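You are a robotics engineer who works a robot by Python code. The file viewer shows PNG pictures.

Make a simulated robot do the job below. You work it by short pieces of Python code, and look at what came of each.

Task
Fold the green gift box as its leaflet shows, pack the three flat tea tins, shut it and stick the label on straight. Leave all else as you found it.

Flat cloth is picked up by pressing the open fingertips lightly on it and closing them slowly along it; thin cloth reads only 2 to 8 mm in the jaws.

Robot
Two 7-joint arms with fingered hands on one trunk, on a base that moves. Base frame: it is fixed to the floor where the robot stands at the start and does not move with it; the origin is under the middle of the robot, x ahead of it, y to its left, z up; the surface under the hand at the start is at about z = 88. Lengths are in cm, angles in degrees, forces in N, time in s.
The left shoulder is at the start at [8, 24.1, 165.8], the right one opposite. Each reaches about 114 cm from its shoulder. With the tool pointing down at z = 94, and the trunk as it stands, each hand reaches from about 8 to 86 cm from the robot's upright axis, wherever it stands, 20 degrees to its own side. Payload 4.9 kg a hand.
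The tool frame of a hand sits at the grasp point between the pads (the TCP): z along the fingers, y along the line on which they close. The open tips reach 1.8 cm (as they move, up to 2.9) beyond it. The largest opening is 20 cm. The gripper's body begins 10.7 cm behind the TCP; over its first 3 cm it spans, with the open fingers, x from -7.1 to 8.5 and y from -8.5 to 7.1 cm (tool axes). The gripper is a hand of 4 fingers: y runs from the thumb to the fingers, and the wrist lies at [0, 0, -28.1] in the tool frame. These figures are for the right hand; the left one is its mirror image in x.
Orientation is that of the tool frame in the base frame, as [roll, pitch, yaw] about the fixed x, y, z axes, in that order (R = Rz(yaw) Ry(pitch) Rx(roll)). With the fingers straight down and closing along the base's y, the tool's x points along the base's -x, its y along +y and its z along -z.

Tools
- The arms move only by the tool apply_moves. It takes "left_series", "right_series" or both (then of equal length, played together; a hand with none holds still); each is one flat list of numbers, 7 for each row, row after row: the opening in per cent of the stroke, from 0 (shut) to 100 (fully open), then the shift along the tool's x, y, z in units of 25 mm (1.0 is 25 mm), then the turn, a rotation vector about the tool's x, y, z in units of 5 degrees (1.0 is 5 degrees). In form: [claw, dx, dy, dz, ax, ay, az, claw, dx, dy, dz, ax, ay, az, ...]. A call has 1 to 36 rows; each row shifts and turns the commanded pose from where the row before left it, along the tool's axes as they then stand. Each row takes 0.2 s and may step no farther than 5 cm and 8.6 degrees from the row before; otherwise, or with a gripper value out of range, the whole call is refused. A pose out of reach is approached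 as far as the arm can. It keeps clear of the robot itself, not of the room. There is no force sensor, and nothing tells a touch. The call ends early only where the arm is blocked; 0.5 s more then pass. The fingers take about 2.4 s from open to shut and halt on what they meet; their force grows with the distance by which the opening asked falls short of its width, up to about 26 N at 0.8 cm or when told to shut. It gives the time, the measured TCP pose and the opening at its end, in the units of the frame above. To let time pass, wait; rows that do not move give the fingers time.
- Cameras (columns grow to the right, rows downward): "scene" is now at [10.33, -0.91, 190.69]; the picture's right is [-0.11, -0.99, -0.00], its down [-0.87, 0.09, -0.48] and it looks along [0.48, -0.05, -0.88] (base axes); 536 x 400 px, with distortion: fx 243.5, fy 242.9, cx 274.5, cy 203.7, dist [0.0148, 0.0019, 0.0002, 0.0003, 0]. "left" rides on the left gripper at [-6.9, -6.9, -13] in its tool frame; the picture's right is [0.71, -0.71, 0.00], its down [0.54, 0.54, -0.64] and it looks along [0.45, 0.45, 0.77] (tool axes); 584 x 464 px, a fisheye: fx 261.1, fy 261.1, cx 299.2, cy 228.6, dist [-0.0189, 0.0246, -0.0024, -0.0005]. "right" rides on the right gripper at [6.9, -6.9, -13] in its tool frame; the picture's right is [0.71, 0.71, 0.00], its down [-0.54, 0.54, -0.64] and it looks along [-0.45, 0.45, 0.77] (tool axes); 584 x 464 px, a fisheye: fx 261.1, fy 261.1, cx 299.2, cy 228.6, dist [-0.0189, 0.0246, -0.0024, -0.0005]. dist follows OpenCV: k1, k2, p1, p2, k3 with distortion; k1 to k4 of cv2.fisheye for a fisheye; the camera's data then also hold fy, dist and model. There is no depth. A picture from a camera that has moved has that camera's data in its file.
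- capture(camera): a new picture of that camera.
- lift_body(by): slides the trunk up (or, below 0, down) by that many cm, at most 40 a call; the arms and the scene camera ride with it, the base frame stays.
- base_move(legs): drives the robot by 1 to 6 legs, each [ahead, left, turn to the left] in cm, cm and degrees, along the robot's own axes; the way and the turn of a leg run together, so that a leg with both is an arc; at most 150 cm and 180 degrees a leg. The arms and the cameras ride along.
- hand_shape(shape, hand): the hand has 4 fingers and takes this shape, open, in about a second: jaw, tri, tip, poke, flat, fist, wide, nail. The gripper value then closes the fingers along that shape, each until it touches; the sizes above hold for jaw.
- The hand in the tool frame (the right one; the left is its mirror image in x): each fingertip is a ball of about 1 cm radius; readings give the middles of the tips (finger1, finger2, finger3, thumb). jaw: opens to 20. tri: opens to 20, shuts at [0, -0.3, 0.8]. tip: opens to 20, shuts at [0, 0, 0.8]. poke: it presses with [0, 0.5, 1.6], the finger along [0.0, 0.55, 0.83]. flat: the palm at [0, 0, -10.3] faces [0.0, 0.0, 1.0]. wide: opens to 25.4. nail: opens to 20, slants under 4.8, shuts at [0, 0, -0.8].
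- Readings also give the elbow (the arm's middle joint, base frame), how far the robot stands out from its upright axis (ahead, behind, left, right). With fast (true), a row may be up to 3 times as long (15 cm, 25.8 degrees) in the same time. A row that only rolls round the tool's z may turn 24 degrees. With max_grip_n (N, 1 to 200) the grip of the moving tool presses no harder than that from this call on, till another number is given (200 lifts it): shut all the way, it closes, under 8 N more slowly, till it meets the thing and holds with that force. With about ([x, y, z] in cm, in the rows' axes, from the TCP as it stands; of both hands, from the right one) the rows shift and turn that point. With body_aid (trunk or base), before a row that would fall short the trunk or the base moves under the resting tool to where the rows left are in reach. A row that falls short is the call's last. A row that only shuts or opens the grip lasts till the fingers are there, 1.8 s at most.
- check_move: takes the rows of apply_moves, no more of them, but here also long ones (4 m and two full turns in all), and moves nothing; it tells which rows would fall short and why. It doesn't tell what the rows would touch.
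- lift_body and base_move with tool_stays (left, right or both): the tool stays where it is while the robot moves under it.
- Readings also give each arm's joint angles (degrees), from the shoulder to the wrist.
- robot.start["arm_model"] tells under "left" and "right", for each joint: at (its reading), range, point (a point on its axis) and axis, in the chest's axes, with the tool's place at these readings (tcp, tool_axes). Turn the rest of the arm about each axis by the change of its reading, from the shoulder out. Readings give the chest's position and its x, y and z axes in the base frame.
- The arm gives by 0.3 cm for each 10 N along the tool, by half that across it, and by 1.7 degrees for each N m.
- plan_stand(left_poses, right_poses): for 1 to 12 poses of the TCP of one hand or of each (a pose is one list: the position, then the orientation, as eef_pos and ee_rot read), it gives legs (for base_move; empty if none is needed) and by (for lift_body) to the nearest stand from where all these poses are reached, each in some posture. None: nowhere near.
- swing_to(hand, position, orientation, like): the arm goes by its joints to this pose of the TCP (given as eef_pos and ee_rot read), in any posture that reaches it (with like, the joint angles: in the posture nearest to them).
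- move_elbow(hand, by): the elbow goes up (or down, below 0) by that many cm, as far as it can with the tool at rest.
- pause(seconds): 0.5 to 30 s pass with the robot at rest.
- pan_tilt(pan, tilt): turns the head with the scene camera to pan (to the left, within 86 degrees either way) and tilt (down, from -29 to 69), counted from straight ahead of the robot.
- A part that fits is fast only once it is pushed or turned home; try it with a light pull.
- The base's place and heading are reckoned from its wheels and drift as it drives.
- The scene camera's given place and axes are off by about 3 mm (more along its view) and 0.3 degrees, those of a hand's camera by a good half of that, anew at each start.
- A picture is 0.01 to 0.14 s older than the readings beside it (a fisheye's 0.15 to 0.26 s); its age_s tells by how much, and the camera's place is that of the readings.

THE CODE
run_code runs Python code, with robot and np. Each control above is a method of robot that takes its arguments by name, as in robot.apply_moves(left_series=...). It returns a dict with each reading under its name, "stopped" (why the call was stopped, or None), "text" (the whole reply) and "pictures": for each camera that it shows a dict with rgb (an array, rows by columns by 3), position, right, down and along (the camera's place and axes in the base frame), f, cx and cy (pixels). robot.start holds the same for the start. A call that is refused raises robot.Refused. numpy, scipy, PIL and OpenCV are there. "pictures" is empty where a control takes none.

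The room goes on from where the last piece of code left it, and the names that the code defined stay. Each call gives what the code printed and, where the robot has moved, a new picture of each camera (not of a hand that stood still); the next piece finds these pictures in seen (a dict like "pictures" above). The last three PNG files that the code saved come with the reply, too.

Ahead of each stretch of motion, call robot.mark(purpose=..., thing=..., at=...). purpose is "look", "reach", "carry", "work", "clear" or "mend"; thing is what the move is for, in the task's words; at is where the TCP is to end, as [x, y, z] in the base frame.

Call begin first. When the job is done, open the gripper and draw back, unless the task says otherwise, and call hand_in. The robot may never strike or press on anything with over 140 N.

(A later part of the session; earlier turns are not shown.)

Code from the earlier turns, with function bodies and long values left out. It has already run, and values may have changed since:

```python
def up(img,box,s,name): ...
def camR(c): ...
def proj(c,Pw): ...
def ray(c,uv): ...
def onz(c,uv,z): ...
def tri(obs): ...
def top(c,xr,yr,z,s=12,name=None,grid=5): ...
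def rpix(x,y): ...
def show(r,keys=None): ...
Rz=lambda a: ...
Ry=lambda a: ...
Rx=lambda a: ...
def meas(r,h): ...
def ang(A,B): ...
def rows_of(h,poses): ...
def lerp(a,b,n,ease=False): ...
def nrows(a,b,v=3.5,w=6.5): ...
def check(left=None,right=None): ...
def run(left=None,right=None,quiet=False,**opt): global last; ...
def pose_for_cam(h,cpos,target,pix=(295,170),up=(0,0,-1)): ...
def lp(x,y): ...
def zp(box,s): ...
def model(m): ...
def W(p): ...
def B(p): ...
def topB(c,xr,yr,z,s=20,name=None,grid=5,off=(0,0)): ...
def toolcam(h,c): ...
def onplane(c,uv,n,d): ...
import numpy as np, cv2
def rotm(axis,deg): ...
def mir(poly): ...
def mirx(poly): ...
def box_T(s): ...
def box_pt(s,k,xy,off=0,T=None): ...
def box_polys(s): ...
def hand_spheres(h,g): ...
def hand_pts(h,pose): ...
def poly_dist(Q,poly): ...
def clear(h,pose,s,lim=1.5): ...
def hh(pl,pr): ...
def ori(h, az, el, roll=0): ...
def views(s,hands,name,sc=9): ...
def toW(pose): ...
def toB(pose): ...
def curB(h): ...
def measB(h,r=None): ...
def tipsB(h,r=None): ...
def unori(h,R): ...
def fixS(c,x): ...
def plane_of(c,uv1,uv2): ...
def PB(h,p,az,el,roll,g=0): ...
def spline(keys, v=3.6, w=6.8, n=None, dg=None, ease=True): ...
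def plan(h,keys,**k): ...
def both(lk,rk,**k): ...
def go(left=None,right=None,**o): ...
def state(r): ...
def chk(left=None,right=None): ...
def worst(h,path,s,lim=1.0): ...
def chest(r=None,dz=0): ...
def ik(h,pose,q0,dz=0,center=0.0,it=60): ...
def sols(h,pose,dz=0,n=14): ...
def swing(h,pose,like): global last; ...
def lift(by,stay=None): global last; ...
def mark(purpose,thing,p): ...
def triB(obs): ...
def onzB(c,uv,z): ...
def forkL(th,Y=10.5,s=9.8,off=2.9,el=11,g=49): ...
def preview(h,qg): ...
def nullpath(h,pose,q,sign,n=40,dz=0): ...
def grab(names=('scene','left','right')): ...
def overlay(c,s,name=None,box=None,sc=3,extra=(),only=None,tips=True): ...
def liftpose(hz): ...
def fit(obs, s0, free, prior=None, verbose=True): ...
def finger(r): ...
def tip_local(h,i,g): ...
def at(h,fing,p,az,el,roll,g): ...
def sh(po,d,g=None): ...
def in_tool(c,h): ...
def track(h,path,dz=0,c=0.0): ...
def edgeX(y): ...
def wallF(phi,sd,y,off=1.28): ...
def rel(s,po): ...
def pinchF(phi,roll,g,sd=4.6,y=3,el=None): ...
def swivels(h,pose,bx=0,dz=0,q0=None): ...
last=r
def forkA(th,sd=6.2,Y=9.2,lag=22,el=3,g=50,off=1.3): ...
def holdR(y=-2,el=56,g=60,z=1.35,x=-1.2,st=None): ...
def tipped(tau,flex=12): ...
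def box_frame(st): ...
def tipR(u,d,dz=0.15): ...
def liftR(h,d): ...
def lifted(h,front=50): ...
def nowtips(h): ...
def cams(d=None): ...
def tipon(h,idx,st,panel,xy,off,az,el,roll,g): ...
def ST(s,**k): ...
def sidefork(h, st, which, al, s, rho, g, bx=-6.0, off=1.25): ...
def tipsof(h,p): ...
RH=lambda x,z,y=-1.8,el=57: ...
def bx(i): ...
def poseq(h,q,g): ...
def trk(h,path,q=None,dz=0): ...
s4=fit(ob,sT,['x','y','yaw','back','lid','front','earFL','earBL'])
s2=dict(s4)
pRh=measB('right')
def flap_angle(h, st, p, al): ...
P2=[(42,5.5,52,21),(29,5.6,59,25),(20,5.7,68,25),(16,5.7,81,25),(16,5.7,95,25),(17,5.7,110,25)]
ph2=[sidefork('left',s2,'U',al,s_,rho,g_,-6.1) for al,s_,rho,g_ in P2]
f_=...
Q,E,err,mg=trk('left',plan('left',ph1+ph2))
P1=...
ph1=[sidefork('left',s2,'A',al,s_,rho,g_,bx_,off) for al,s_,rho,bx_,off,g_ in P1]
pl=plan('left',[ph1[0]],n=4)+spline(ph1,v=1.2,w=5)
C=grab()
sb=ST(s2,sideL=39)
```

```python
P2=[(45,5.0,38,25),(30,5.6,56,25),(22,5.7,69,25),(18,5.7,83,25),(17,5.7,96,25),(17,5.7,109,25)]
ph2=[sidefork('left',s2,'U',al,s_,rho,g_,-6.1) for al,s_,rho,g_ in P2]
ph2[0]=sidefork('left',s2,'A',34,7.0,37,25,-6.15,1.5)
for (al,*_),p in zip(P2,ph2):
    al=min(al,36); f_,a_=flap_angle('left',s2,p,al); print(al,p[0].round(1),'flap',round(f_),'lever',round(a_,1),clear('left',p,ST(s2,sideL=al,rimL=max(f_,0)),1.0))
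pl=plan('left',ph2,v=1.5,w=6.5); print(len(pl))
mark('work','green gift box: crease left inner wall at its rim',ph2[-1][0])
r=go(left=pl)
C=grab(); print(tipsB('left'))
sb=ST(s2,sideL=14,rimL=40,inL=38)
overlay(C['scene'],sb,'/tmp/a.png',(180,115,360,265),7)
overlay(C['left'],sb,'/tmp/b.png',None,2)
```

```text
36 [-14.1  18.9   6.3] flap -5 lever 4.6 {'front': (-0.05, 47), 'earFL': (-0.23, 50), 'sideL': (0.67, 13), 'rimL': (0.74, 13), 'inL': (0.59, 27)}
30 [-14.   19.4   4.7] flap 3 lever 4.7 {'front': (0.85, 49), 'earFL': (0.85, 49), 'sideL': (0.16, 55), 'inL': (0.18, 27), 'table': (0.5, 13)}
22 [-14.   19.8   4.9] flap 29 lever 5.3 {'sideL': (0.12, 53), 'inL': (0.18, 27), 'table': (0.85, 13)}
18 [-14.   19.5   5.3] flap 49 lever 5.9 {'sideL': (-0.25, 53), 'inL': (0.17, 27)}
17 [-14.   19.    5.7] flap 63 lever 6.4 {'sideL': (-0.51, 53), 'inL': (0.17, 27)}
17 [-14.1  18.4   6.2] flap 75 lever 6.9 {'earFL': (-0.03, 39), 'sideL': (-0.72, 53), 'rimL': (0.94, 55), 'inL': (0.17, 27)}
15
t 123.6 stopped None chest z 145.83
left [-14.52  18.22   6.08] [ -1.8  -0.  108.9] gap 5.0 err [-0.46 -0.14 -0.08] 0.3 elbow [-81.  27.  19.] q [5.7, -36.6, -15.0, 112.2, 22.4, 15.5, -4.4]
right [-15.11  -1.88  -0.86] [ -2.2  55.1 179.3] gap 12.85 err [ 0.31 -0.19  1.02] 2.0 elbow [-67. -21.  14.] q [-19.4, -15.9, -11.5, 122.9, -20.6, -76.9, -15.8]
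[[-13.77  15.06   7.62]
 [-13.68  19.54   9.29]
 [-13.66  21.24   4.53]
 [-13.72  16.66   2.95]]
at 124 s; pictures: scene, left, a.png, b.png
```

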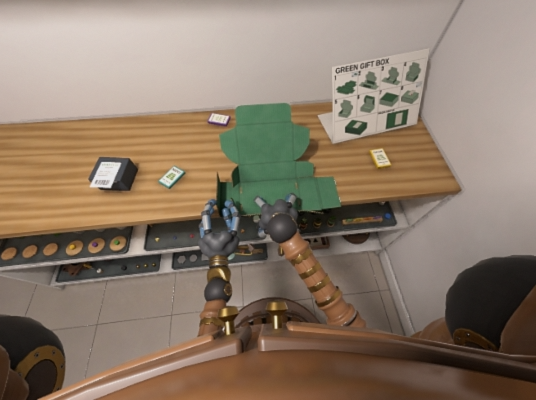

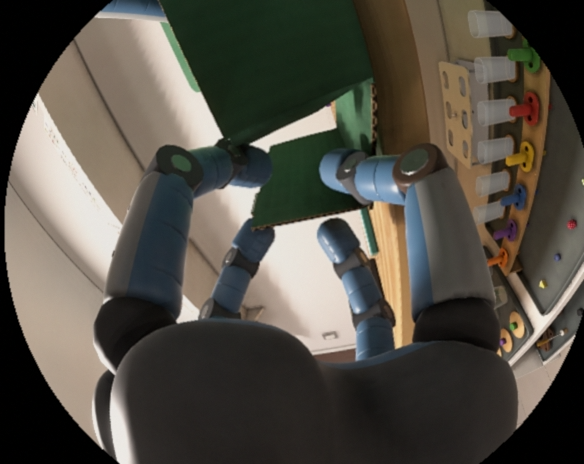

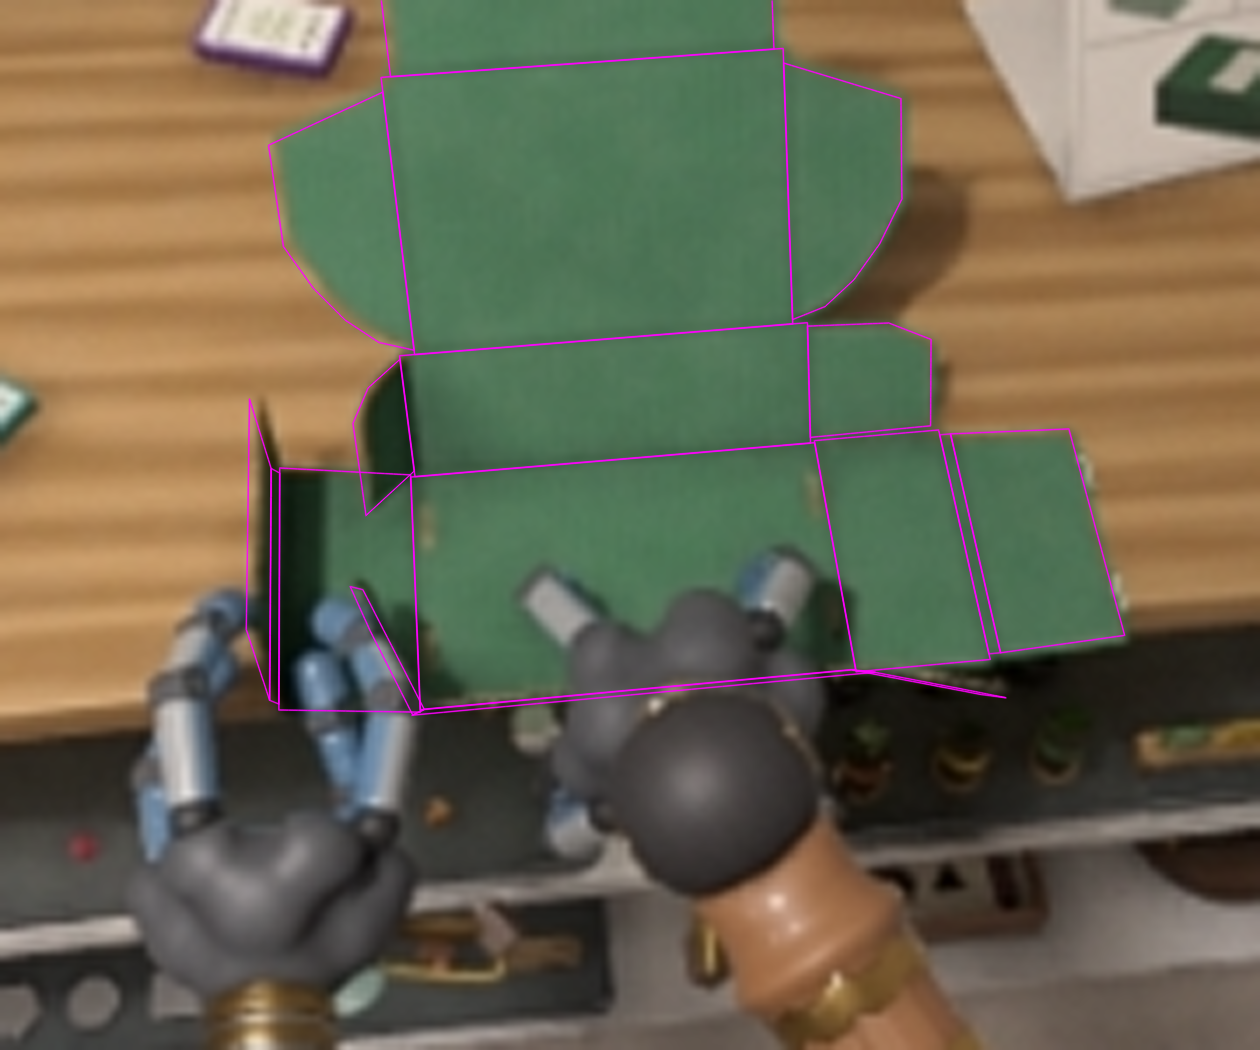

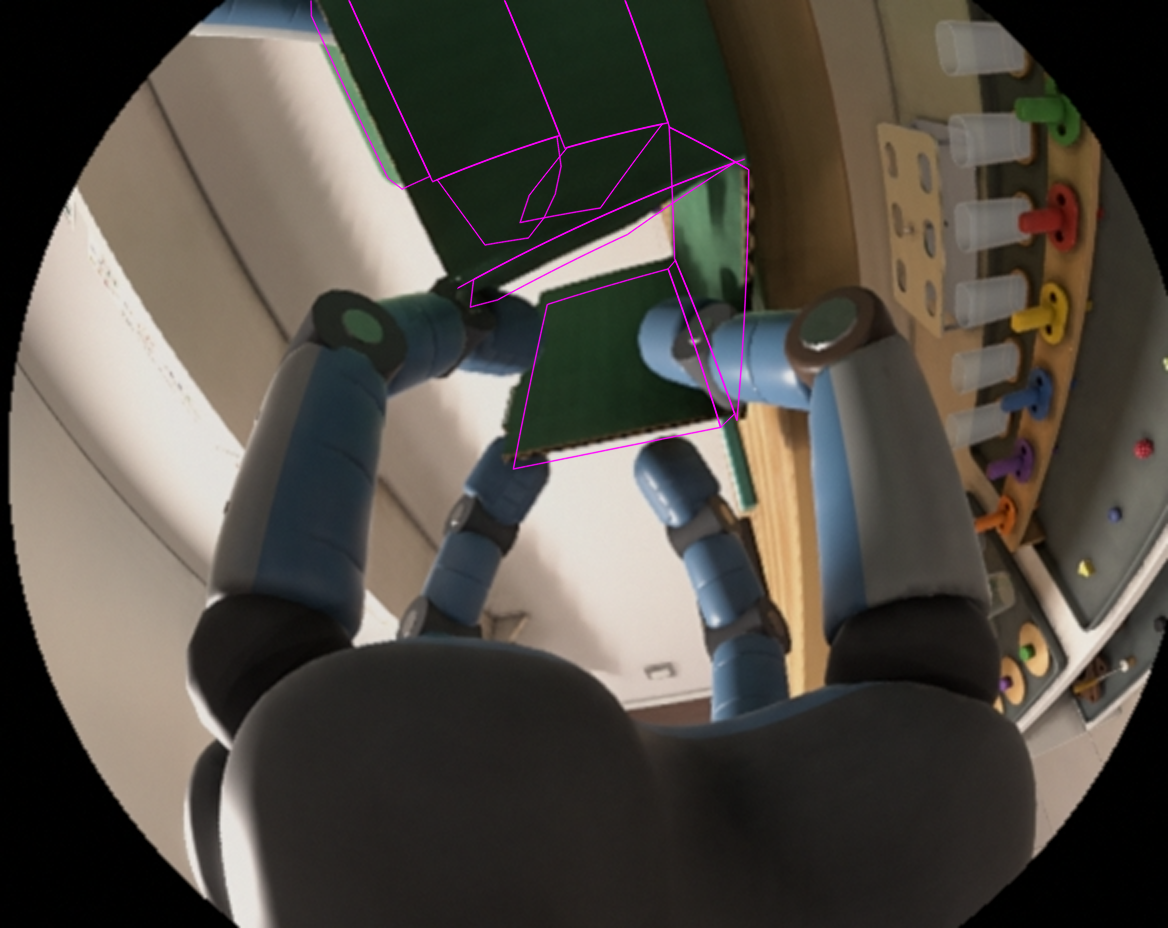

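```python
Lc=C['left']
up(Lc['rgb'],(235,60,405,260),6,'/tmp/a.png')
im=(255*(Lc['rgb']/255.)**0.5).astype(np.uint8); up(im,(320,160,400,240),12,'/tmp/b.png')
```

```text
at 124 s; pictures: a.png, b.png
```

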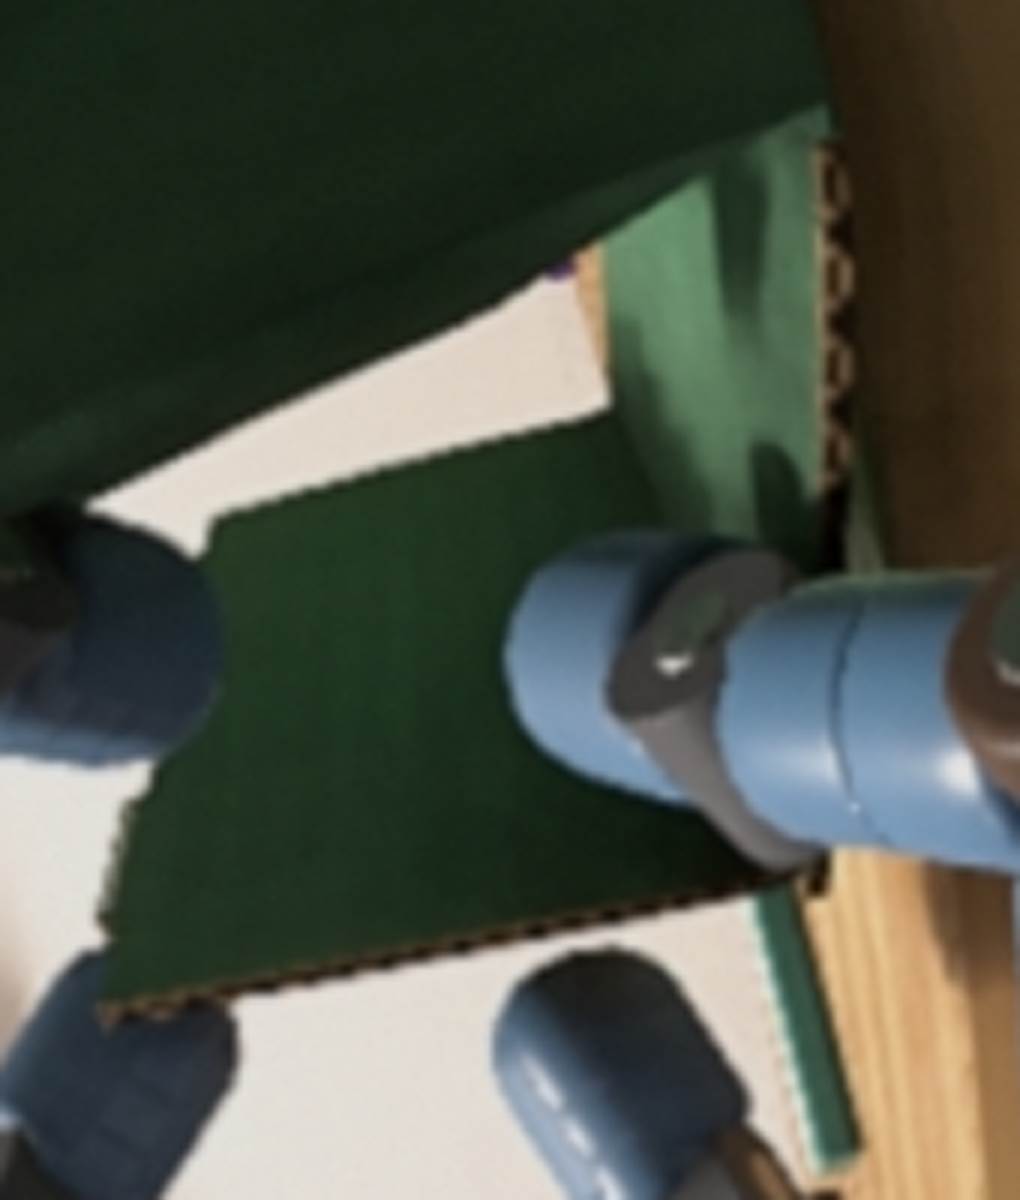

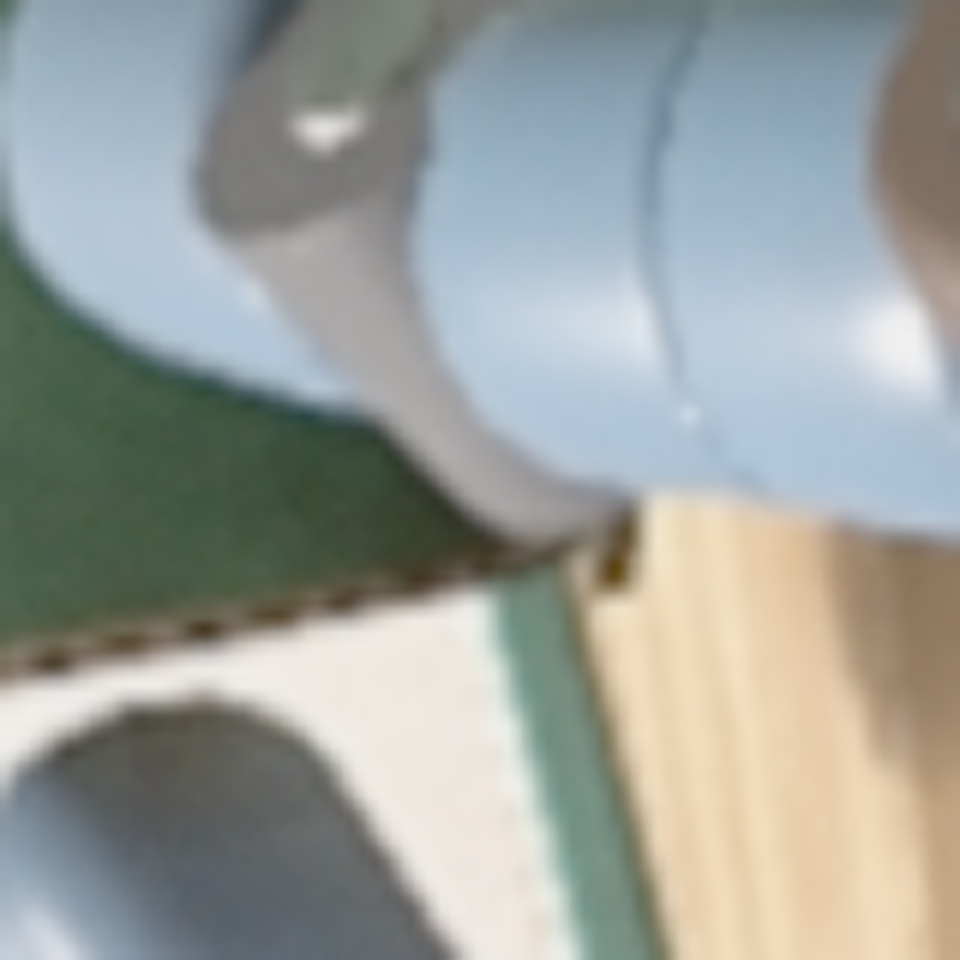

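```python
_finger0=finger
def finger(r):
    if r<=11: return _finger0(r)
    f=_finger0(11); a_=np.arcsin(min(1,(r-5.8)/12.8))-np.arcsin(5.2/12.8); c,s=np.cos(a_),np.sin(a_)
    d=f-f[0]; return f[0]+np.c_[d[:,0]*c+d[:,1]*s,-d[:,0]*s+d[:,1]*c]
def tip_local(h,i,g):
    r_=1+g/10; z_=finger(r_)[-1,1]; sx=1 if h=='right' else -1
    return np.array([[sx*r_,0,z_],[0,r_,z_],[-sx*r_,0,z_],[0,-r_,z_]][i])
def tobox(st,P):
    return (np.array(P)-[st['x'],st['y'],0])@rotm((0,0,1),st['yaw'])
def w1(xc,yc,zc,az,el,g,roll=-135):
    return rel(s2,at('right',(0,1,2,3),[xc,yc,zc],az,el,roll,g))
s2.update(sideL=18,rimL=36,inL=6)
for nm,p,st in[('entry',w1(0.3,-13.6,4.2,80,79,126),s2),('mid',w1(0.1,-13.2,5.1,80,71,104),ST(s2,back=72,front=76)),('end',w1(0,-12.7,5.6,79,63,84),ST(s2,back=86,front=86,lid=0,earFR=-16))]:
    print(nm,tobox(s2,tipsof('right',p)).round(1).tolist(),clear('right',p,st,1.5))
    for dz in(0,10,20):
        print('  dz',dz); sols('right',p,dz,8)
views(st,[('right',p)],'/tmp/v.png')
print(last['right_joint angles'])
```

```text
entry [[-13.1, -11.2, 4.2], [2.6, -0.5, 6.8], [13.7, -16.0, 4.2], [-2.0, -26.7, 1.6]] {'front': (0.17, 9), 'dustR': (1.11, 37), 'earBR': (0.26, 39), 'earFR': (0.32, 9), 'inR': (0.36, 55), 'table': (0.6, 55)}
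  dz 0
    [  58.   62. -105.  108.   64.  -76.  -25.] elbow [-36. -50.  36.] margin 39
    [  60.   52.  -98.  108. -123.   86.  149.] elbow [-39. -47.  30.] margin 23
    [ 61.  43. -92. 108.  51. -93. -36.] elbow [-41. -44.  25.] margin 22
  dz 10
    [  60.   48. -104.   98.   53.  -76.  -35.] elbow [-40. -45.  37.] margin 39
    [  62.   44. -101.   98. -130.   80.  142.] elbow [-42. -44.  35.] margin 30
    [ 55.  14. -66.  98.  24. -99. -64.] elbow [-49. -27.  25.] margin 16
    [  31.    8.  -36.   98.   16. -102.  -71.] elbow [-50. -22.  24.] margin 13
    [ -15.    7.   15.   98.    9. -103.  -78.] elbow [-50. -18.  24.] margin 12
  dz 20
    [ 61.  34. -98.  85.  42. -74. -48.] elbow [-44. -38.  40.] margin 41
    [  60.   38. -103.   85. -134.   70.  135.] elbow [-42. -40.  42.] margin 30
    [ 54.  13. -67.  85.  22. -86. -68.] elbow [-49. -26.  35.] margin 29
    [ 37.   8. -44.  85.  16. -88. -73.] elbow [-50. -22.  34.] margin 27
    [ 23.   7. -27.  85.  14. -89. -76.] elbow [-50. -21.  34.] margin 26
mid [[-11.1, -11.2, 5.1], [2.0, -2.6, 8.8], [11.3, -15.2, 5.1], [-1.8, -23.8, 1.4]] {'front': (0.62, 9), 'dustR': (0.64, 36), 'earBR': (0.12, 39), 'earFR': (0.55, 11), 'inR': (0.15, 55), 'table': (0.39, 55)}
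  dz 0
    [  64.   61. -104.  110.   68.  -72.  -31.] elbow [-39. -52.  35.] margin 37
    [  66.   51.  -97.  110. -118.   81.  145.] elbow [-42. -49.  30.] margin 27
  dz 10
    [  66.   49. -105.  101.   59.  -72.  -40.] elbow [-43. -47.  38.] margin 41
    [  67.   44. -101.  101. -124.   76.  137.] elbow [-44. -45.  35.] margin 35
    [ 69.  22. -83. 101.  40. -93. -58.] elbow [-49. -34.  27.] margin 22
    [  38.    8.  -38.  101.   24. -102.  -73.] elbow [-50. -23.  24.] margin 13
    [  -7.    6.   11.  101.   18. -104.  -79.] elbow [-50. -19.  24.] margin 11
  dz 20
    [  67.   36. -102.   88.   51.  -69.  -52.] elbow [-46. -41.  41.] margin 40
    [  66.   38. -103.   88. -127.   68.  130.] elbow [-45. -42.  42.] margin 37
    [ 54.   9. -58.  88.  26. -88. -76.] elbow [-51. -24.  34.] margin 27
    [ 38.   6. -38.  88.  23. -90. -79.] elbow [-51. -22.  34.] margin 25
    [-10.   5.  15.  88.  18. -92. -84.] elbow [-51. -19.  34.] margin 23
end [[-9.2, -10.9, 5.6], [1.6, -4.5, 9.9], [9.2, -14.5, 5.6], [-1.6, -20.9, 1.3]] {'front': (0.16, 13), 'dustR': (0.1, 33), 'earBR': (0.05, 40), 'earFR': (0.37, 12), 'sideR': (0.88, 55), 'rimR': (0.41, 55), 'inR': (0.09, 55), 'table': (0.33, 55)}
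  dz 0
    [  69.   58. -103.  111.   71.  -68.  -36.] elbow [-43. -52.  33.] margin 36
    [  71.   50.  -98.  111. -113.   76.  141.] elbow [-45. -50.  29.] margin 31
    [ 72.  36. -89. 111.  59. -89. -46.] elbow [-47. -43.  22.] margin 26
    [  18.    9.  -12.  111.   32. -114.  -70.] elbow [-48. -22.  14.] margin 1
  dz 10
    [  71.   47. -106.  101.   64.  -66.  -45.] elbow [-45. -48.  37.] margin 36
    [  72.   43. -103.  101. -118.   71.  132.] elbow [-47. -46.  35.] margin 35
    [ 67.  11. -68. 101.  37. -97. -70.] elbow [-52. -27.  24.] margin 18
    [  39.    6.  -34.  101.   31. -101.  -76.] elbow [-51. -22.  24.] margin 14
    [  -3.    5.   11.  101.   27. -103.  -80.] elbow [-51. -19.  24.] margin 12
  dz 20
    [  71.   38. -105.   88. -120.   63.  124.] elbow [-47. -43.  42.] margin 36
    [  73.   32. -100.   88.   55.  -68.  -60.] elbow [-49. -40.  40.] margin 34
    [ 52.   6. -50.  88.  32. -88. -81.] elbow [-52. -23.  34.] margin 27
    [ 29.   5. -24.  88.  29. -89. -84.] elbow [-52. -21.  34.] margin 26
    [ -7.   4.  15.  88.  26. -91. -86.] elbow [-52. -19.  34.] margin 24
[-19.4, -15.9, -11.5, 122.9, -20.6, -76.9, -15.8]
at 124 s; pictures: v.png
```

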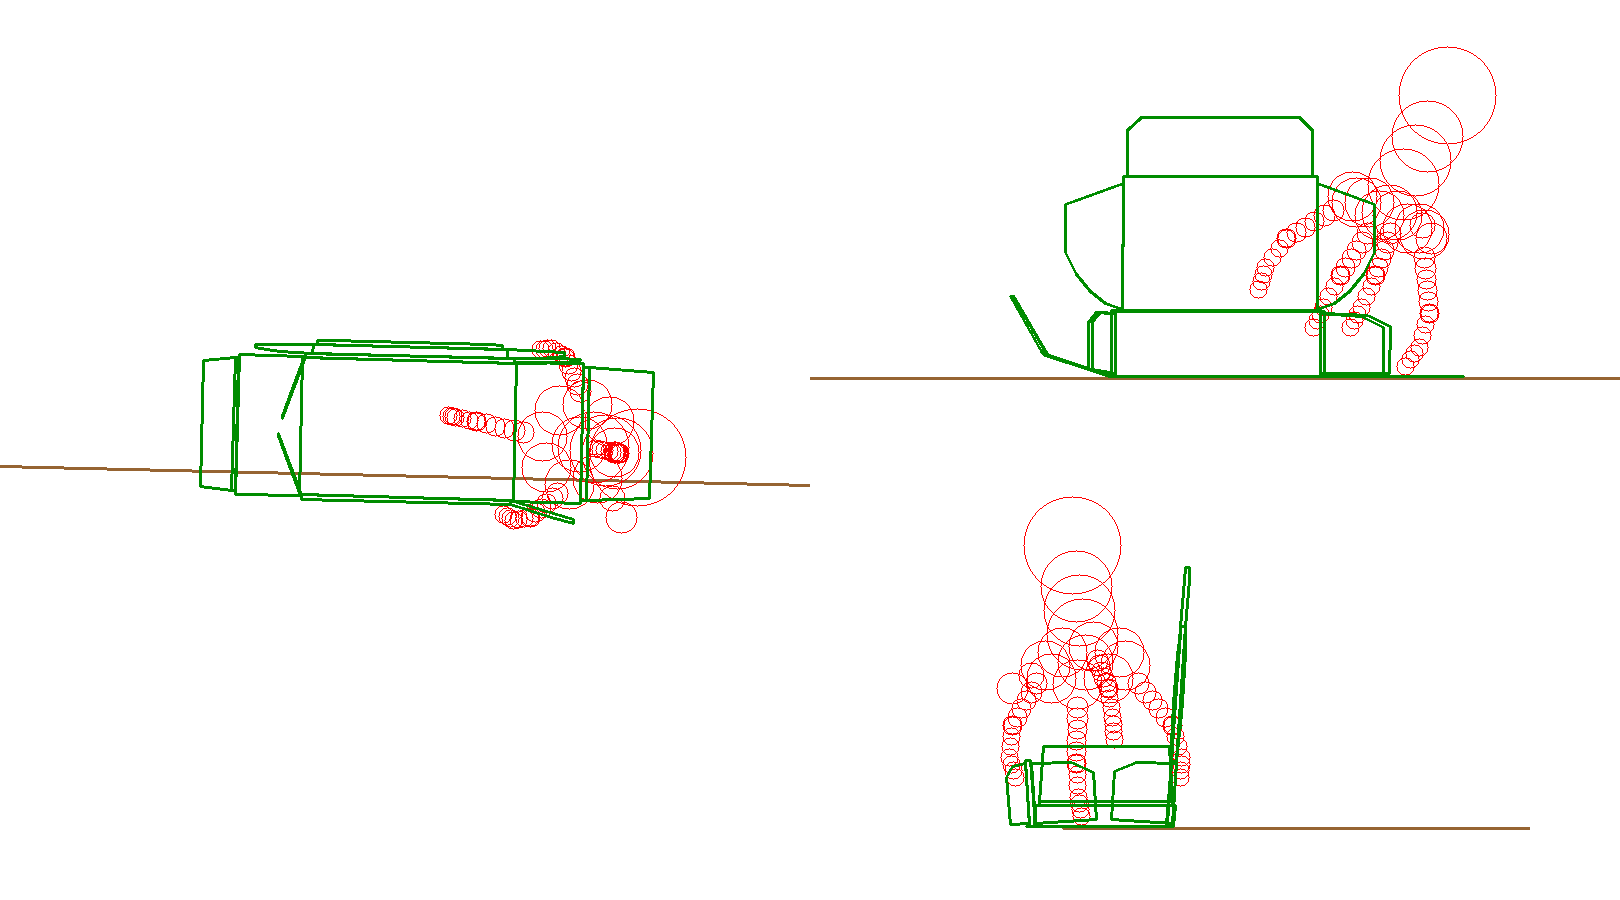

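```python
def wrap(h,st,O_,I_,tau=10,xc=-0.3):
    # outer fingertip pair at O_, inner pair at I_ (|Y|,z in the box frame)
    sg=1 if h=='left' else -1; O_=np.array(O_,float); I_=np.array(I_,float); d=I_-O_; q=np.linalg.norm(d)
    el=np.degrees(np.arctan2(-d[0],d[1])); g=max((q/np.sqrt(2)-1)*10,0)
    R=ori(h,-90*sg,el,0); ax=np.array([0,sg*d[0],d[1]])/q
    for s_ in(1,-1):
        R2=rotm(ax,s_*tau)@R
        if R2[0,2]*tau>=0: break
    c=(O_+I_)/2; p=np.array([xc,sg*c[0],c[1]])-R2@[0,0,0.8]
    return rel(st,[p,R2,g])
WK=[((27.5,2.9),(25.4,7.4),18,42),((20.3,3.1),(18.1,7.9),38,55),((15.8,4.2),(13.1,10.0),64,56),((13.25,5.0),(9.0,11.7),90,49),((13.2,5.0),(6.9,10.6),90,71),((13.2,4.8),(5.9,8.6),90,92),((13.2,4.4),(5.7,6.0),90,118),((13.2,3.6),(6.6,3.9),90,141),((13.2,2.8),(8.4,2.6),90,163),((13.1,2.6),(10.05,2.5),90,180)]
wk=[wrap('left',s2,o,i) for o,i,_,_ in WK]
pRw=w1(0,-12.7,5.6,79,63,84)
for (o,i,al,ph),p in zip(WK,wk):
    r1_=min(ph,ph*0.5+15) if ph<170 else 90
    st=ST(s2,sideL=al,rimL=r1_,inL=ph-r1_,back=86,front=86,lid=0,earFL=max(68,al),earBL=max(72,al))
    print(al,ph,p[0].round(1),unori('left',p[1]),round(p[2]),clear('left',p,st,0.8),hh(p,pRw))
outL=[sh(sidefork('left',s2,'U',19,5.7,85,25,-6.1),(-1.5,0.3,0)),sh(sidefork('left',s2,'U',19,5.7,70,25,-6.1),(-5,1.5,1))]
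trL=[PB('left',(-20,26,9),-22,24,45,25),PB('left',(-15,30,9),-55,27,18,25),sh(wk[0],(-0.5,1.5,1.2))]
for dz in(0,10,15,20):
    Q,_,_,_=trk('left',plan('left',outL)); q=Q[-1]
    Q,_,e0,_=trk('left',[outL[-1]]*3,q,dz); 
    p_=spline([outL[-1]]+trL+wk); Q,E,err,mg=trk('left',p_,Q[-1],dz)
    print(dz,len(p_),'mg',round(mg),'err',round(err,1),'maxstep',abs(np.diff(Q,axis=0)).max().round(),'end',Q[-1].round(0),E[-1].round(0),'q6 min',Q[:,5].min().round(),Q[len(Q)//2].round(0))
```

```text
18 42 [-7.4 26.8  5.5] [-80.5  24.6   4.6] 25 {} 27.9
38 55 [-7.6 19.6  5.8] [-80.6  24.2   4.6] 27 {'inL': (-1.01, 55)} 20.7
64 56 [-7.7 14.8  7.4] [-80.5  24.6   4.6] 35 {'earFL': (0.65, 13), 'sideL': (0.3, 13), 'inL': (-0.89, 41)} 15.8
90 49 [-7.8 11.5  8.8] [-79.7  31.8   6.3] 46 {'earFL': (-0.06, 13), 'sideL': (-0.31, 13), 'inL': (-0.66, 55)} 12.2
90 71 [-7.8 10.2  8.4] [-76.7  47.4  11.1] 50 {'earFL': (-0.02, 13), 'sideL': (-0.27, 13), 'inL': (-0.78, 55)} 10.1
90 92 [-7.8  9.6  7.4] [-70.6  60.9  18.4] 48 {'earBL': (0.8, 27), 'earFL': (0.14, 13), 'sideL': (-0.11, 13), 'inL': (-0.84, 55)} 8.9
90 118 [-7.8  9.3  6. ] [-51.3  74.4  39.1] 44 {'earBL': (0.61, 27), 'earFL': (0.33, 13), 'sideL': (0.08, 13), 'inL': (-0.55, 55)} 7.9
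90 141 [-7.8  9.6  4.5] [-16.   79.7  75.3] 37 {'front': (0.65, 49), 'earBL': (0.5, 27), 'earFL': (0.44, 13), 'sideL': (0.19, 13), 'inL': (-0.17, 55)} 6.7
90 163 [-7.8 10.4  3.5] [ 11.8  79.7 103.5] 24 {'front': (0.74, 47), 'earBL': (0.45, 27), 'earFL': (0.49, 13), 'sideL': (0.2, 27), 'inL': (0.07, 55)} 5.5
90 180 [-7.8 11.2  3.3] [  9.   79.8 100.7] 12 {'earBL': (0.36, 27), 'earFL': (0.38, 13), 'sideL': (0.11, 27), 'inL': (0.11, 55)} 6.2
0 35 mg 0 err 0.7 maxstep 11.0 end [ -27.    9.    6.  110.   -7. -110.   63.] [-48.  25.  14.] q6 min -115.0 [  -2.    9.   32.   92.   62. -113.   41.]
10 35 mg 0 err 25.1 maxstep 17.0 end [-107.  -17.   90.  104.   10.  -97.   84.] [-50.  41.  25.] q6 min -97.0 [-96. -27.  92.  77.  94. -78.  35.]
15 35 mg 0 err 26.2 maxstep 94.0 end [-107.  -14.   90.   97.    7.  -91.   81.] [-51.  39.  30.] q6 min -91.0 [-107.  -61.   46.   70.  -10.   46.  172.]
20 35 mg 0 err 30.1 maxstep 83.0 end [-107.   -9.   89.   92.    2.  -84.   76.] [-52.  34.  34.] q6 min -85.0 [-107.  -53.   51.   59.  -18.   51.  172.]
at 124 s; pictures: none, as the robot has not moved
```

```python
taus=[8,6,4,3,3,4,6,8,8,8]
wk=[wrap('left',s2,o,i,t_) for (o,i,_,_),t_ in zip(WK,taus)]
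Q0,_,_,_=trk('left',plan('left',outL))
for dz in(12,16):
  for stay in(0,1):
    st0=outL[-1] if stay else sh(outL[-1],(0,0,dz))
    Q,_,e0,_=trk('left',[st0]*3,Q0[-1],dz); q=Q[-1]
    for azm,elm in((-20,10),(-20,20),(-20,30),(-20,40),(-8,25),(-8,38),(-30,0)):
        zc=st0[0][2]
        trL=[PB('left',(-19.5,24,max(zc-3,9)),azm,elm,45,25),PB('left',(-14.5,29,max(zc-9,8)),-55,(elm+25)/2,18,25),sh(wk[0],(-0.5,1.0,1.0))]
        p_=spline([st0]+trL+wk); Q,E,err,mg=trk('left',p_,q,dz)
        if err<1: print(dz,stay,azm,elm,len(p_),'mg',round(mg),'maxstep',abs(np.diff(Q,axis=0)).max().round(),'end',Q[-1].round(0),E[-1].round(0),'mid',Q[len(Q)//2].round(0))
```

```text
12 0 -20 30 36 mg 8 maxstep 9.0 end [-14.   7.  -8.  96.  -4. -96.  66.] [-50.  27.  26.] mid [  14.   11.   17.   74.   58. -107.   26.]
12 0 -20 40 36 mg 12 maxstep 11.0 end [ 15.   8. -40.  96.   0. -96.  70.] [-48.  29.  26.] mid [  41.    9.  -15.   76.   65. -103.   29.]
12 0 -8 25 36 mg 8 maxstep 9.0 end [-11.   7. -11.  96.  -3. -96.  66.] [-49.  27.  26.] mid [  17.    9.   15.   76.   60. -107.   27.]
12 0 -8 38 37 mg 12 maxstep 12.0 end [ 24.  10. -52.  96.   2. -96.  72.] [-48.  30.  26.] mid [  50.   10.  -26.   76.   67. -102.   30.]
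12 1 -20 30 36 mg 5 maxstep 10.0 end [-27.   6.   7.  96.  -5. -96.  64.] [-50.  26.  26.] mid [   3.   12.   32.   74.   55. -110.   25.]
12 1 -20 40 36 mg 11 maxstep 13.0 end [  9.   8. -34.  96.  -1. -96.  69.] [-49.  28.  26.] mid [  35.    9.   -8.   76.   64. -104.   29.]
12 1 -8 25 36 mg 7 maxstep 11.0 end [-20.   6.  -1.  96.  -4. -96.  65.] [-50.  26.  26.] mid [   9.    9.   24.   76.   58. -108.   26.]
12 1 -8 38 37 mg 13 maxstep 15.0 end [ 22.   9. -49.  96.   2. -96.  72.] [-48.  30.  26.] mid [  48.   10.  -24.   76.   67. -102.   29.]
16 0 -20 30 36 mg 10 maxstep 11.0 end [-15.   6.  -7.  91.  -4. -91.  66.] [-50.  27.  30.] mid [  15.   12.   17.   67.   56. -105.   21.]
16 0 -20 40 36 mg 13 maxstep 12.0 end [ 14.   8. -39.  91.  -0. -91.  70.] [-49.  29.  30.] mid [  40.   10.  -15.   70.   64. -101.   24.]
16 0 -8 25 36 mg 10 maxstep 10.0 end [-12.   6. -10.  91.  -4. -91.  66.] [-50.  27.  30.] mid [  17.   10.   15.   70.   58. -105.   22.]
16 0 -8 38 37 mg 12 maxstep 12.0 end [ 24.   9. -51.  91.   2. -91.  72.] [-48.  30.  30.] mid [ 50.  11. -27.  70.  67. -99.  25.]
16 1 -20 30 36 mg 5 maxstep 13.0 end [-43.   7.  25.  91.  -7. -90.  63.] [-51.  24.  30.] mid [  -6.   15.   48.   66.   46. -110.   16.]
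16 1 -20 40 36 mg 13 maxstep 13.0 end [  4.   7. -28.  91.  -2. -91.  68.] [-49.  28.  30.] mid [  31.   10.   -3.   68.   62. -102.   23.]
16 1 -8 25 36 mg 7 maxstep 11.0 end [-35.   6.  15.  91.  -6. -90.  64.] [-50.  25.  30.] mid [  -2.   12.   39.   69.   51. -108.   18.]
16 1 -8 38 37 mg 16 maxstep 16.0 end [ 18.   8. -44.  91.   1. -91.  71.] [-49.  29.  30.] mid [ 44.  11. -20.  68.  66. -99.  24.]
at 124 s; pictures: none, as the robot has not moved
```

```python
outL=[sh(sidefork('left',s2,'U',19,5.7,84,25,-6.1),(-0.6,0.2,0)),sh(sidefork('left',s2,'U',19,5.7,68,25,-6.1),(-4.6,1.3,0.8))]
pl=plan('left',outL,v=1.8,w=7)
prr=[curB('right')]*(len(pl)-3)+plan('right',[RH(-10.8,2.0),RH(-12.6,3.6)],n=3)
print(len(pl),worst('right',prr[-2:],s2,1.0),worst('right',[sh(prr[-1],(0,0,d)) for d in range(16)],s2,1.0))
mark('clear','green gift box',outL[-1][0])
r=go(left=pl,right=prr)
mark('reach','green gift box: right end of front and back walls',sh(prr[-1],(0,0,15))[0])
lift(15)
state(last)
```

```text
7 {} {}
t 125.6 stopped None chest z 145.78
left [-18.73  21.16   5.22] [-1.4 -0.3 68.2] gap 4.95 err [-0.11 -0.09 -0.14] 0.4 elbow [-83.  33.  21.] q [-9.2, -40.6, -6.8, 113.2, 38.1, 23.0, 26.4]
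right [-17.53  -1.89   1.6 ] [  -1.3   57.1 -179.9] gap 12.81 err [-0.11 -0.2   0.18] 0.2 elbow [-68. -21.  14.] q [-19.7, -17.0, -12.2, 128.0, -19.8, -82.4, -16.8]
t 128.0 stopped None chest z 160.66
left [-18.59  21.37  20.16] [-1.4 -0.3 68.2] gap 4.95 err [ 0.03  0.12 -0.2 ] 0.4 elbow [-83.  34.  36.] q [-10.1, -40.5, -6.6, 113.3, 39.8, 23.4, 24.9]
right [-17.47  -1.82  16.38] [  -1.5   57.2 -180. ] gap 12.81 err [-0.04 -0.13 -0.04] 0.3 elbow [-68. -21.  29.] q [-19.9, -17.0, -12.0, 128.2, -19.7, -82.7, -16.8]
t 128.0 stopped None chest z 160.66
left [-18.59  21.37  20.16] [-1.4 -0.3 68.2] gap 4.95 err [ 0.03  0.12 -0.2 ] 0.4 elbow [-83.  34.  36.] q [-10.1, -40.5, -6.6, 113.3, 39.8, 23.4, 24.9]
right [-17.47  -1.82  16.38] [  -1.5   57.2 -180. ] gap 12.81 err [-0.04 -0.13 -0.04] 0.3 elbow [-68. -21.  29.] q [-19.9, -17.0, -12.0, 128.2, -19.7, -82.7, -16.8]
at 128 s; pictures: scene, right, left
```

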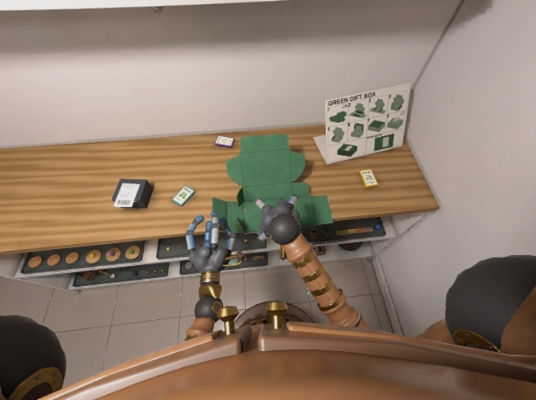

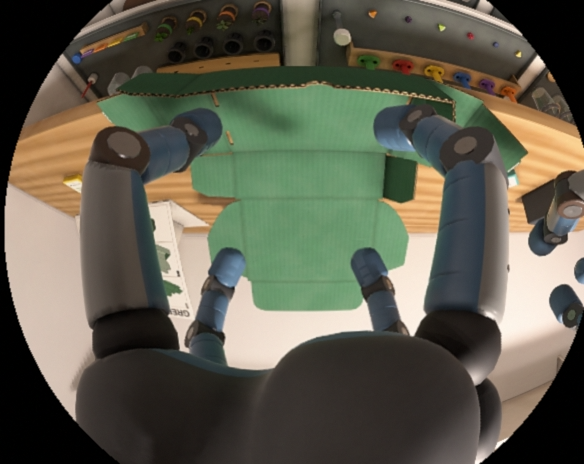

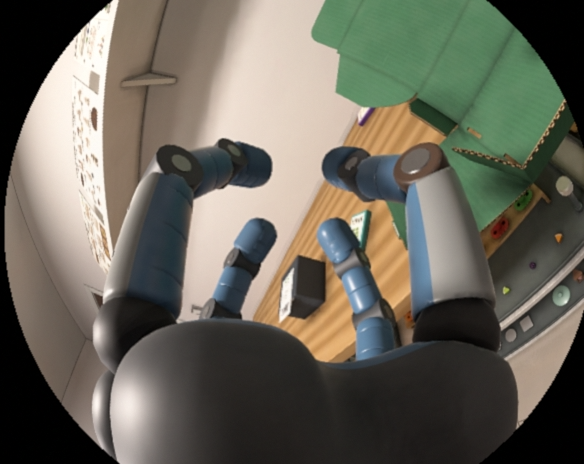

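```python
C=grab()
overlay(C['right'],s2,'/tmp/a.png',(70,40,570,330),2.8)
overlay(C['left'],s2,'/tmp/b.png',(290,0,584,270),4)
overlay(C['scene'],s2,'/tmp/c.png',(195,120,345,245),8)
```

```text
at 128 s; pictures: a.png, b.png, c.png
```

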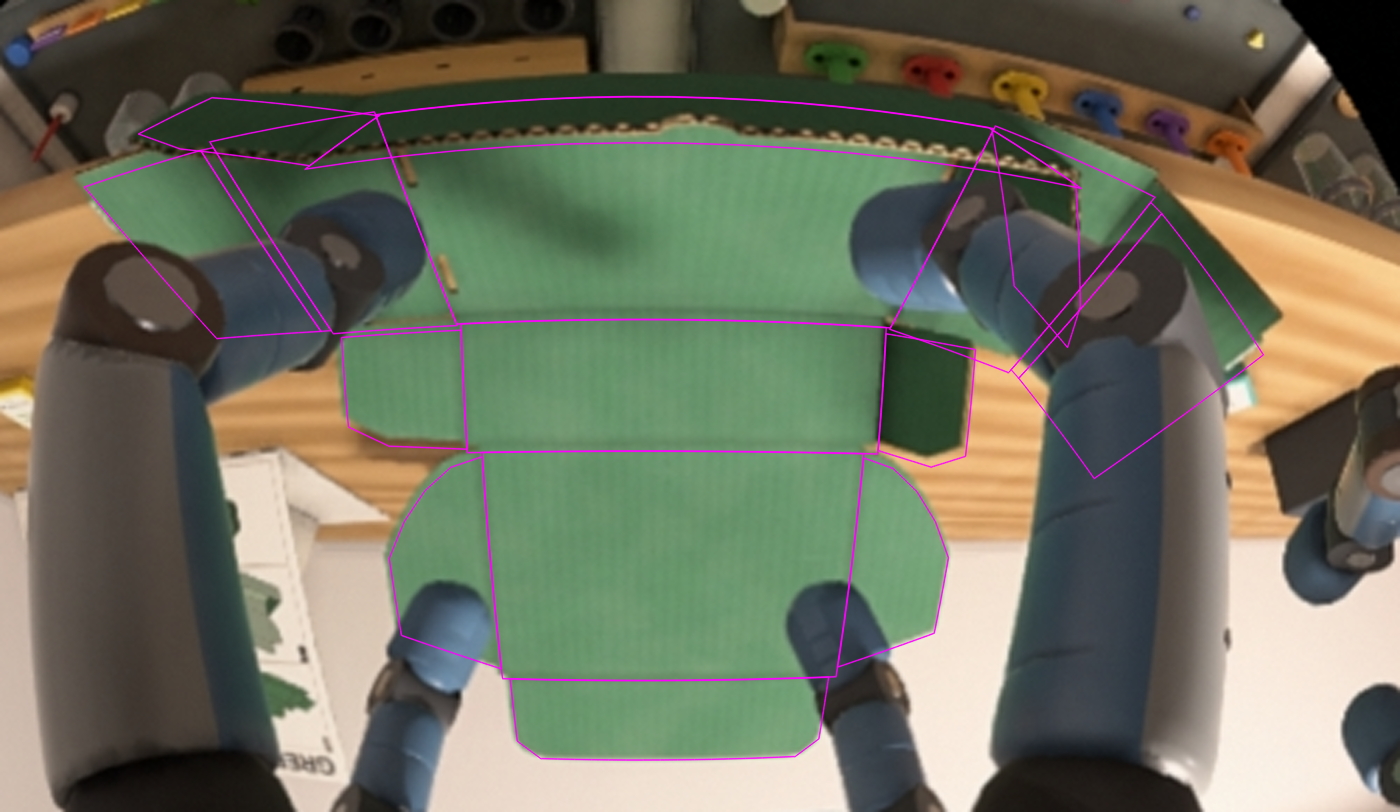

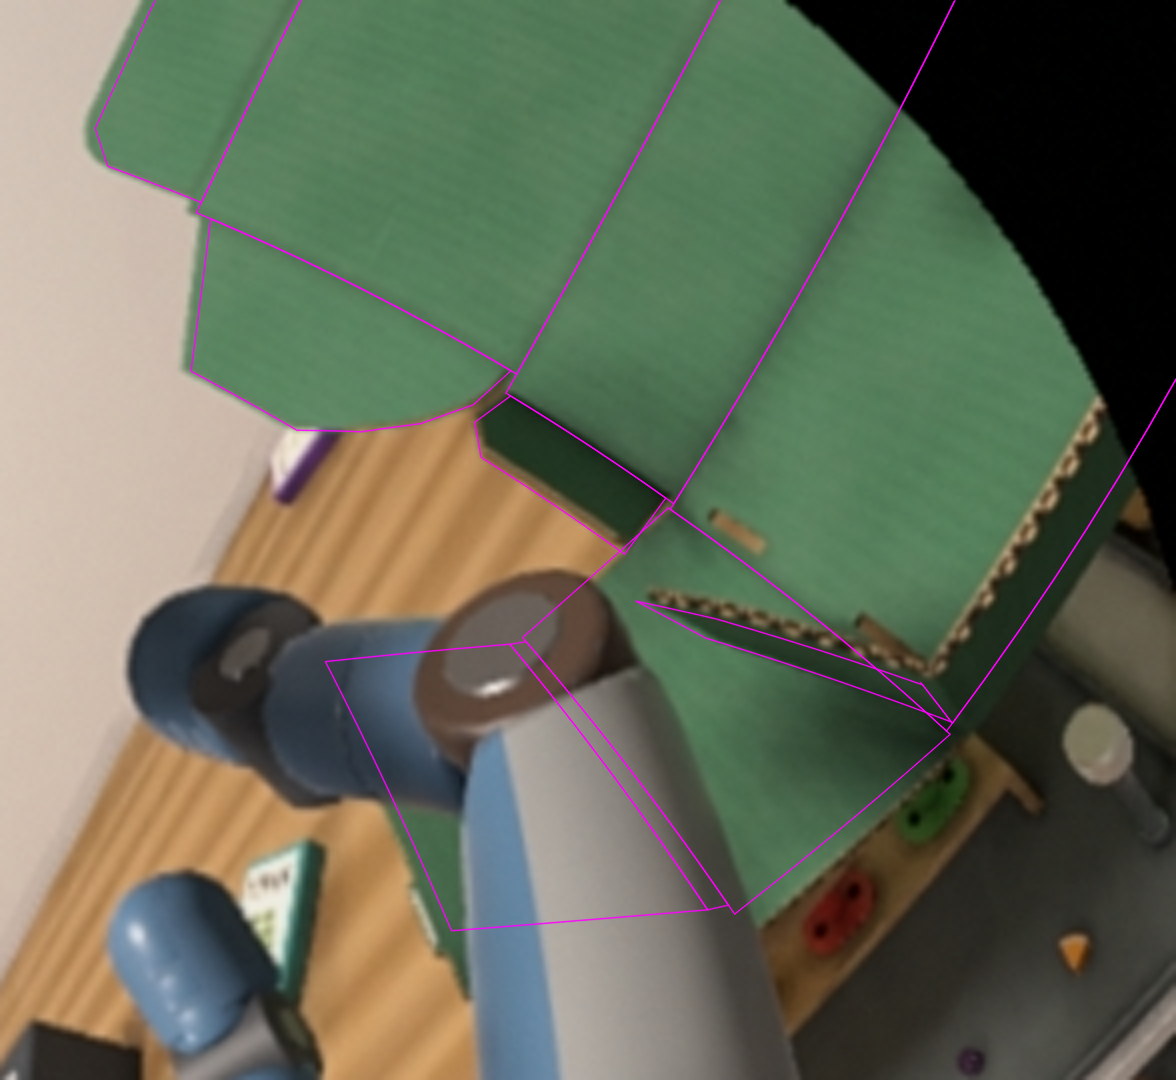

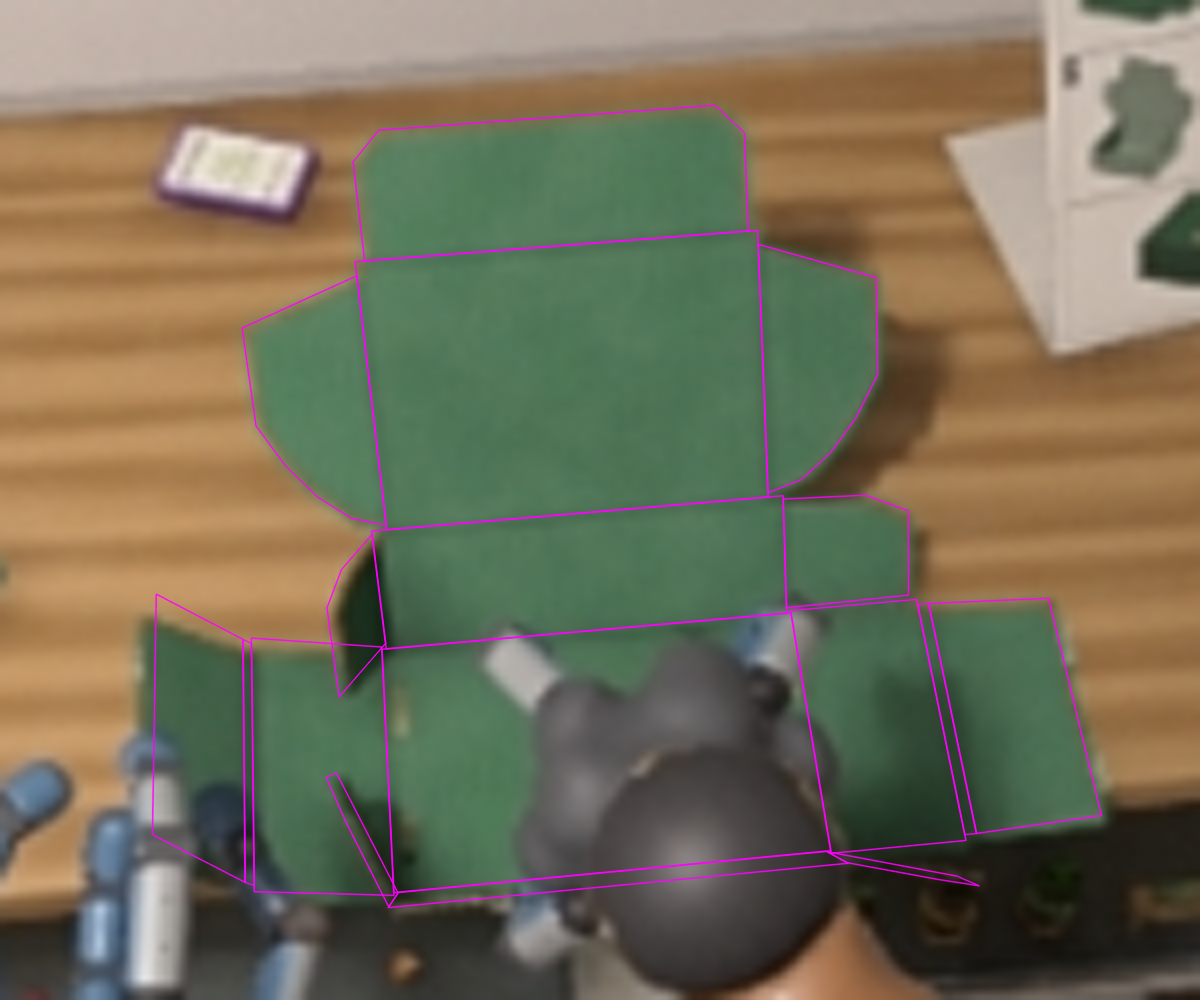

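```python
zr=zp((70,40),2.8); zl=zp((290,0),4); zs=zp((195,120),8); S,Lc,Rc=C['scene'],C['left'],C['right']
ob=[(Rc,zr(77,172),'inR',(-7.03,-27.05)),(Rc,zr(413,186),'base',(-2.45,-11.35)),(Rc,zr(442,255),'base',(2.45,-11.35)),(Rc,zr(453,292),'base',(5.65,-11.35)),(Rc,zr(1078,172),'front',(-15,11.65)),(Rc,zr(1281,316),'inL',(-7.03,27.05)),(Rc,zr(1158,170),'sideL',(-7.75,19.35)),
(Rc,zr(400,637),'dustR',(26.8,-17.2)),(Rc,zr(935,634),'dustL',(26.8,17.2)),(Rc,zr(480,453),'back',(14.9,-10.8)),(Rc,zr(868,452),'back',(14.9,10.8)),(Rc,zr(696,117),'front',(-13.95,0)),
(Lc,zl(712,513),'base',(5.65,11.35)),(Lc,zl(765,550),'base',(2.45,11.35)),(Lc,zl(858,620),'base',(-2.45,11.35)),(Lc,zl(935,672),'front',(-15,11.65)),(Lc,zl(184,370),'dustL',(26.8,17.2)),(Lc,zl(466,998),'inL',(-7.03,27.05)),(Lc,zl(648,594),'earFL',(-13.2,18.9)),(Lc,zl(625,548),'earBL',(7.95,18.9)),
(S,zs(141,618),'inL',(7.03,27.05)),(S,zs(1060,598),'inR',(7.03,-27.05)),(S,zs(1109,817),'inR',(-7.03,-27.05)),(S,zs(880,280),'dustR',(26.8,-17.2)),(S,zs(250,330),'dustL',(26.8,17.2)),(S,zs(402,690),'base',(5.65,11.35)),(S,zs(403,738),'base',(2.45,11.35))]
s5=fit(ob,ST(s2,inL=0,rimL=38,sideL=10),['x','y','yaw','back','lid','front','earFL','earBL','sideL','rimL'])
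overlay(Rc,s5,'/tmp/a.png',(70,40,570,330),2.8)
```

```text
{'x': -8.1, 'y': -0.5, 'yaw': -1.3, 'z': 0.1, 'front': 62.2, 'earFL': 69.6, 'earFR': -16.0, 'back': 50.7, 'lid': 3.0, 'earBL': 71.5, 'earBR': -2.0, 'sideL': 13.1, 'rimL': 34.0, 'inL': 0.0}
[[-0.1, 3.8], [-0.0, 2.7], [-1.1, 2.3], [0.1, 2.4], [1.1, 2.5], [-1.4, 0.8], [-1.2, 2.7], [-1.5, -0.3], [0.5, -0.1], [-0.5, -1.6], [-2.3, -1.0], [1.2, 3.1], [0.9, 0.9], [0.6, 0.6], [0.4, 0.3], [1.0, 2.7], [1.5, -0.1], [2.4, 0.4], [0.8, 0.2], [0.5, 0.3], [-0.5, 0.2], [-1.0, 0.6], [-0.3, 0.4], [0.0, 0.5], [-0.8, 0.8], [-0.8, -0.7], [-0.5, -0.5]]
at 128 s; pictures: a.png
```

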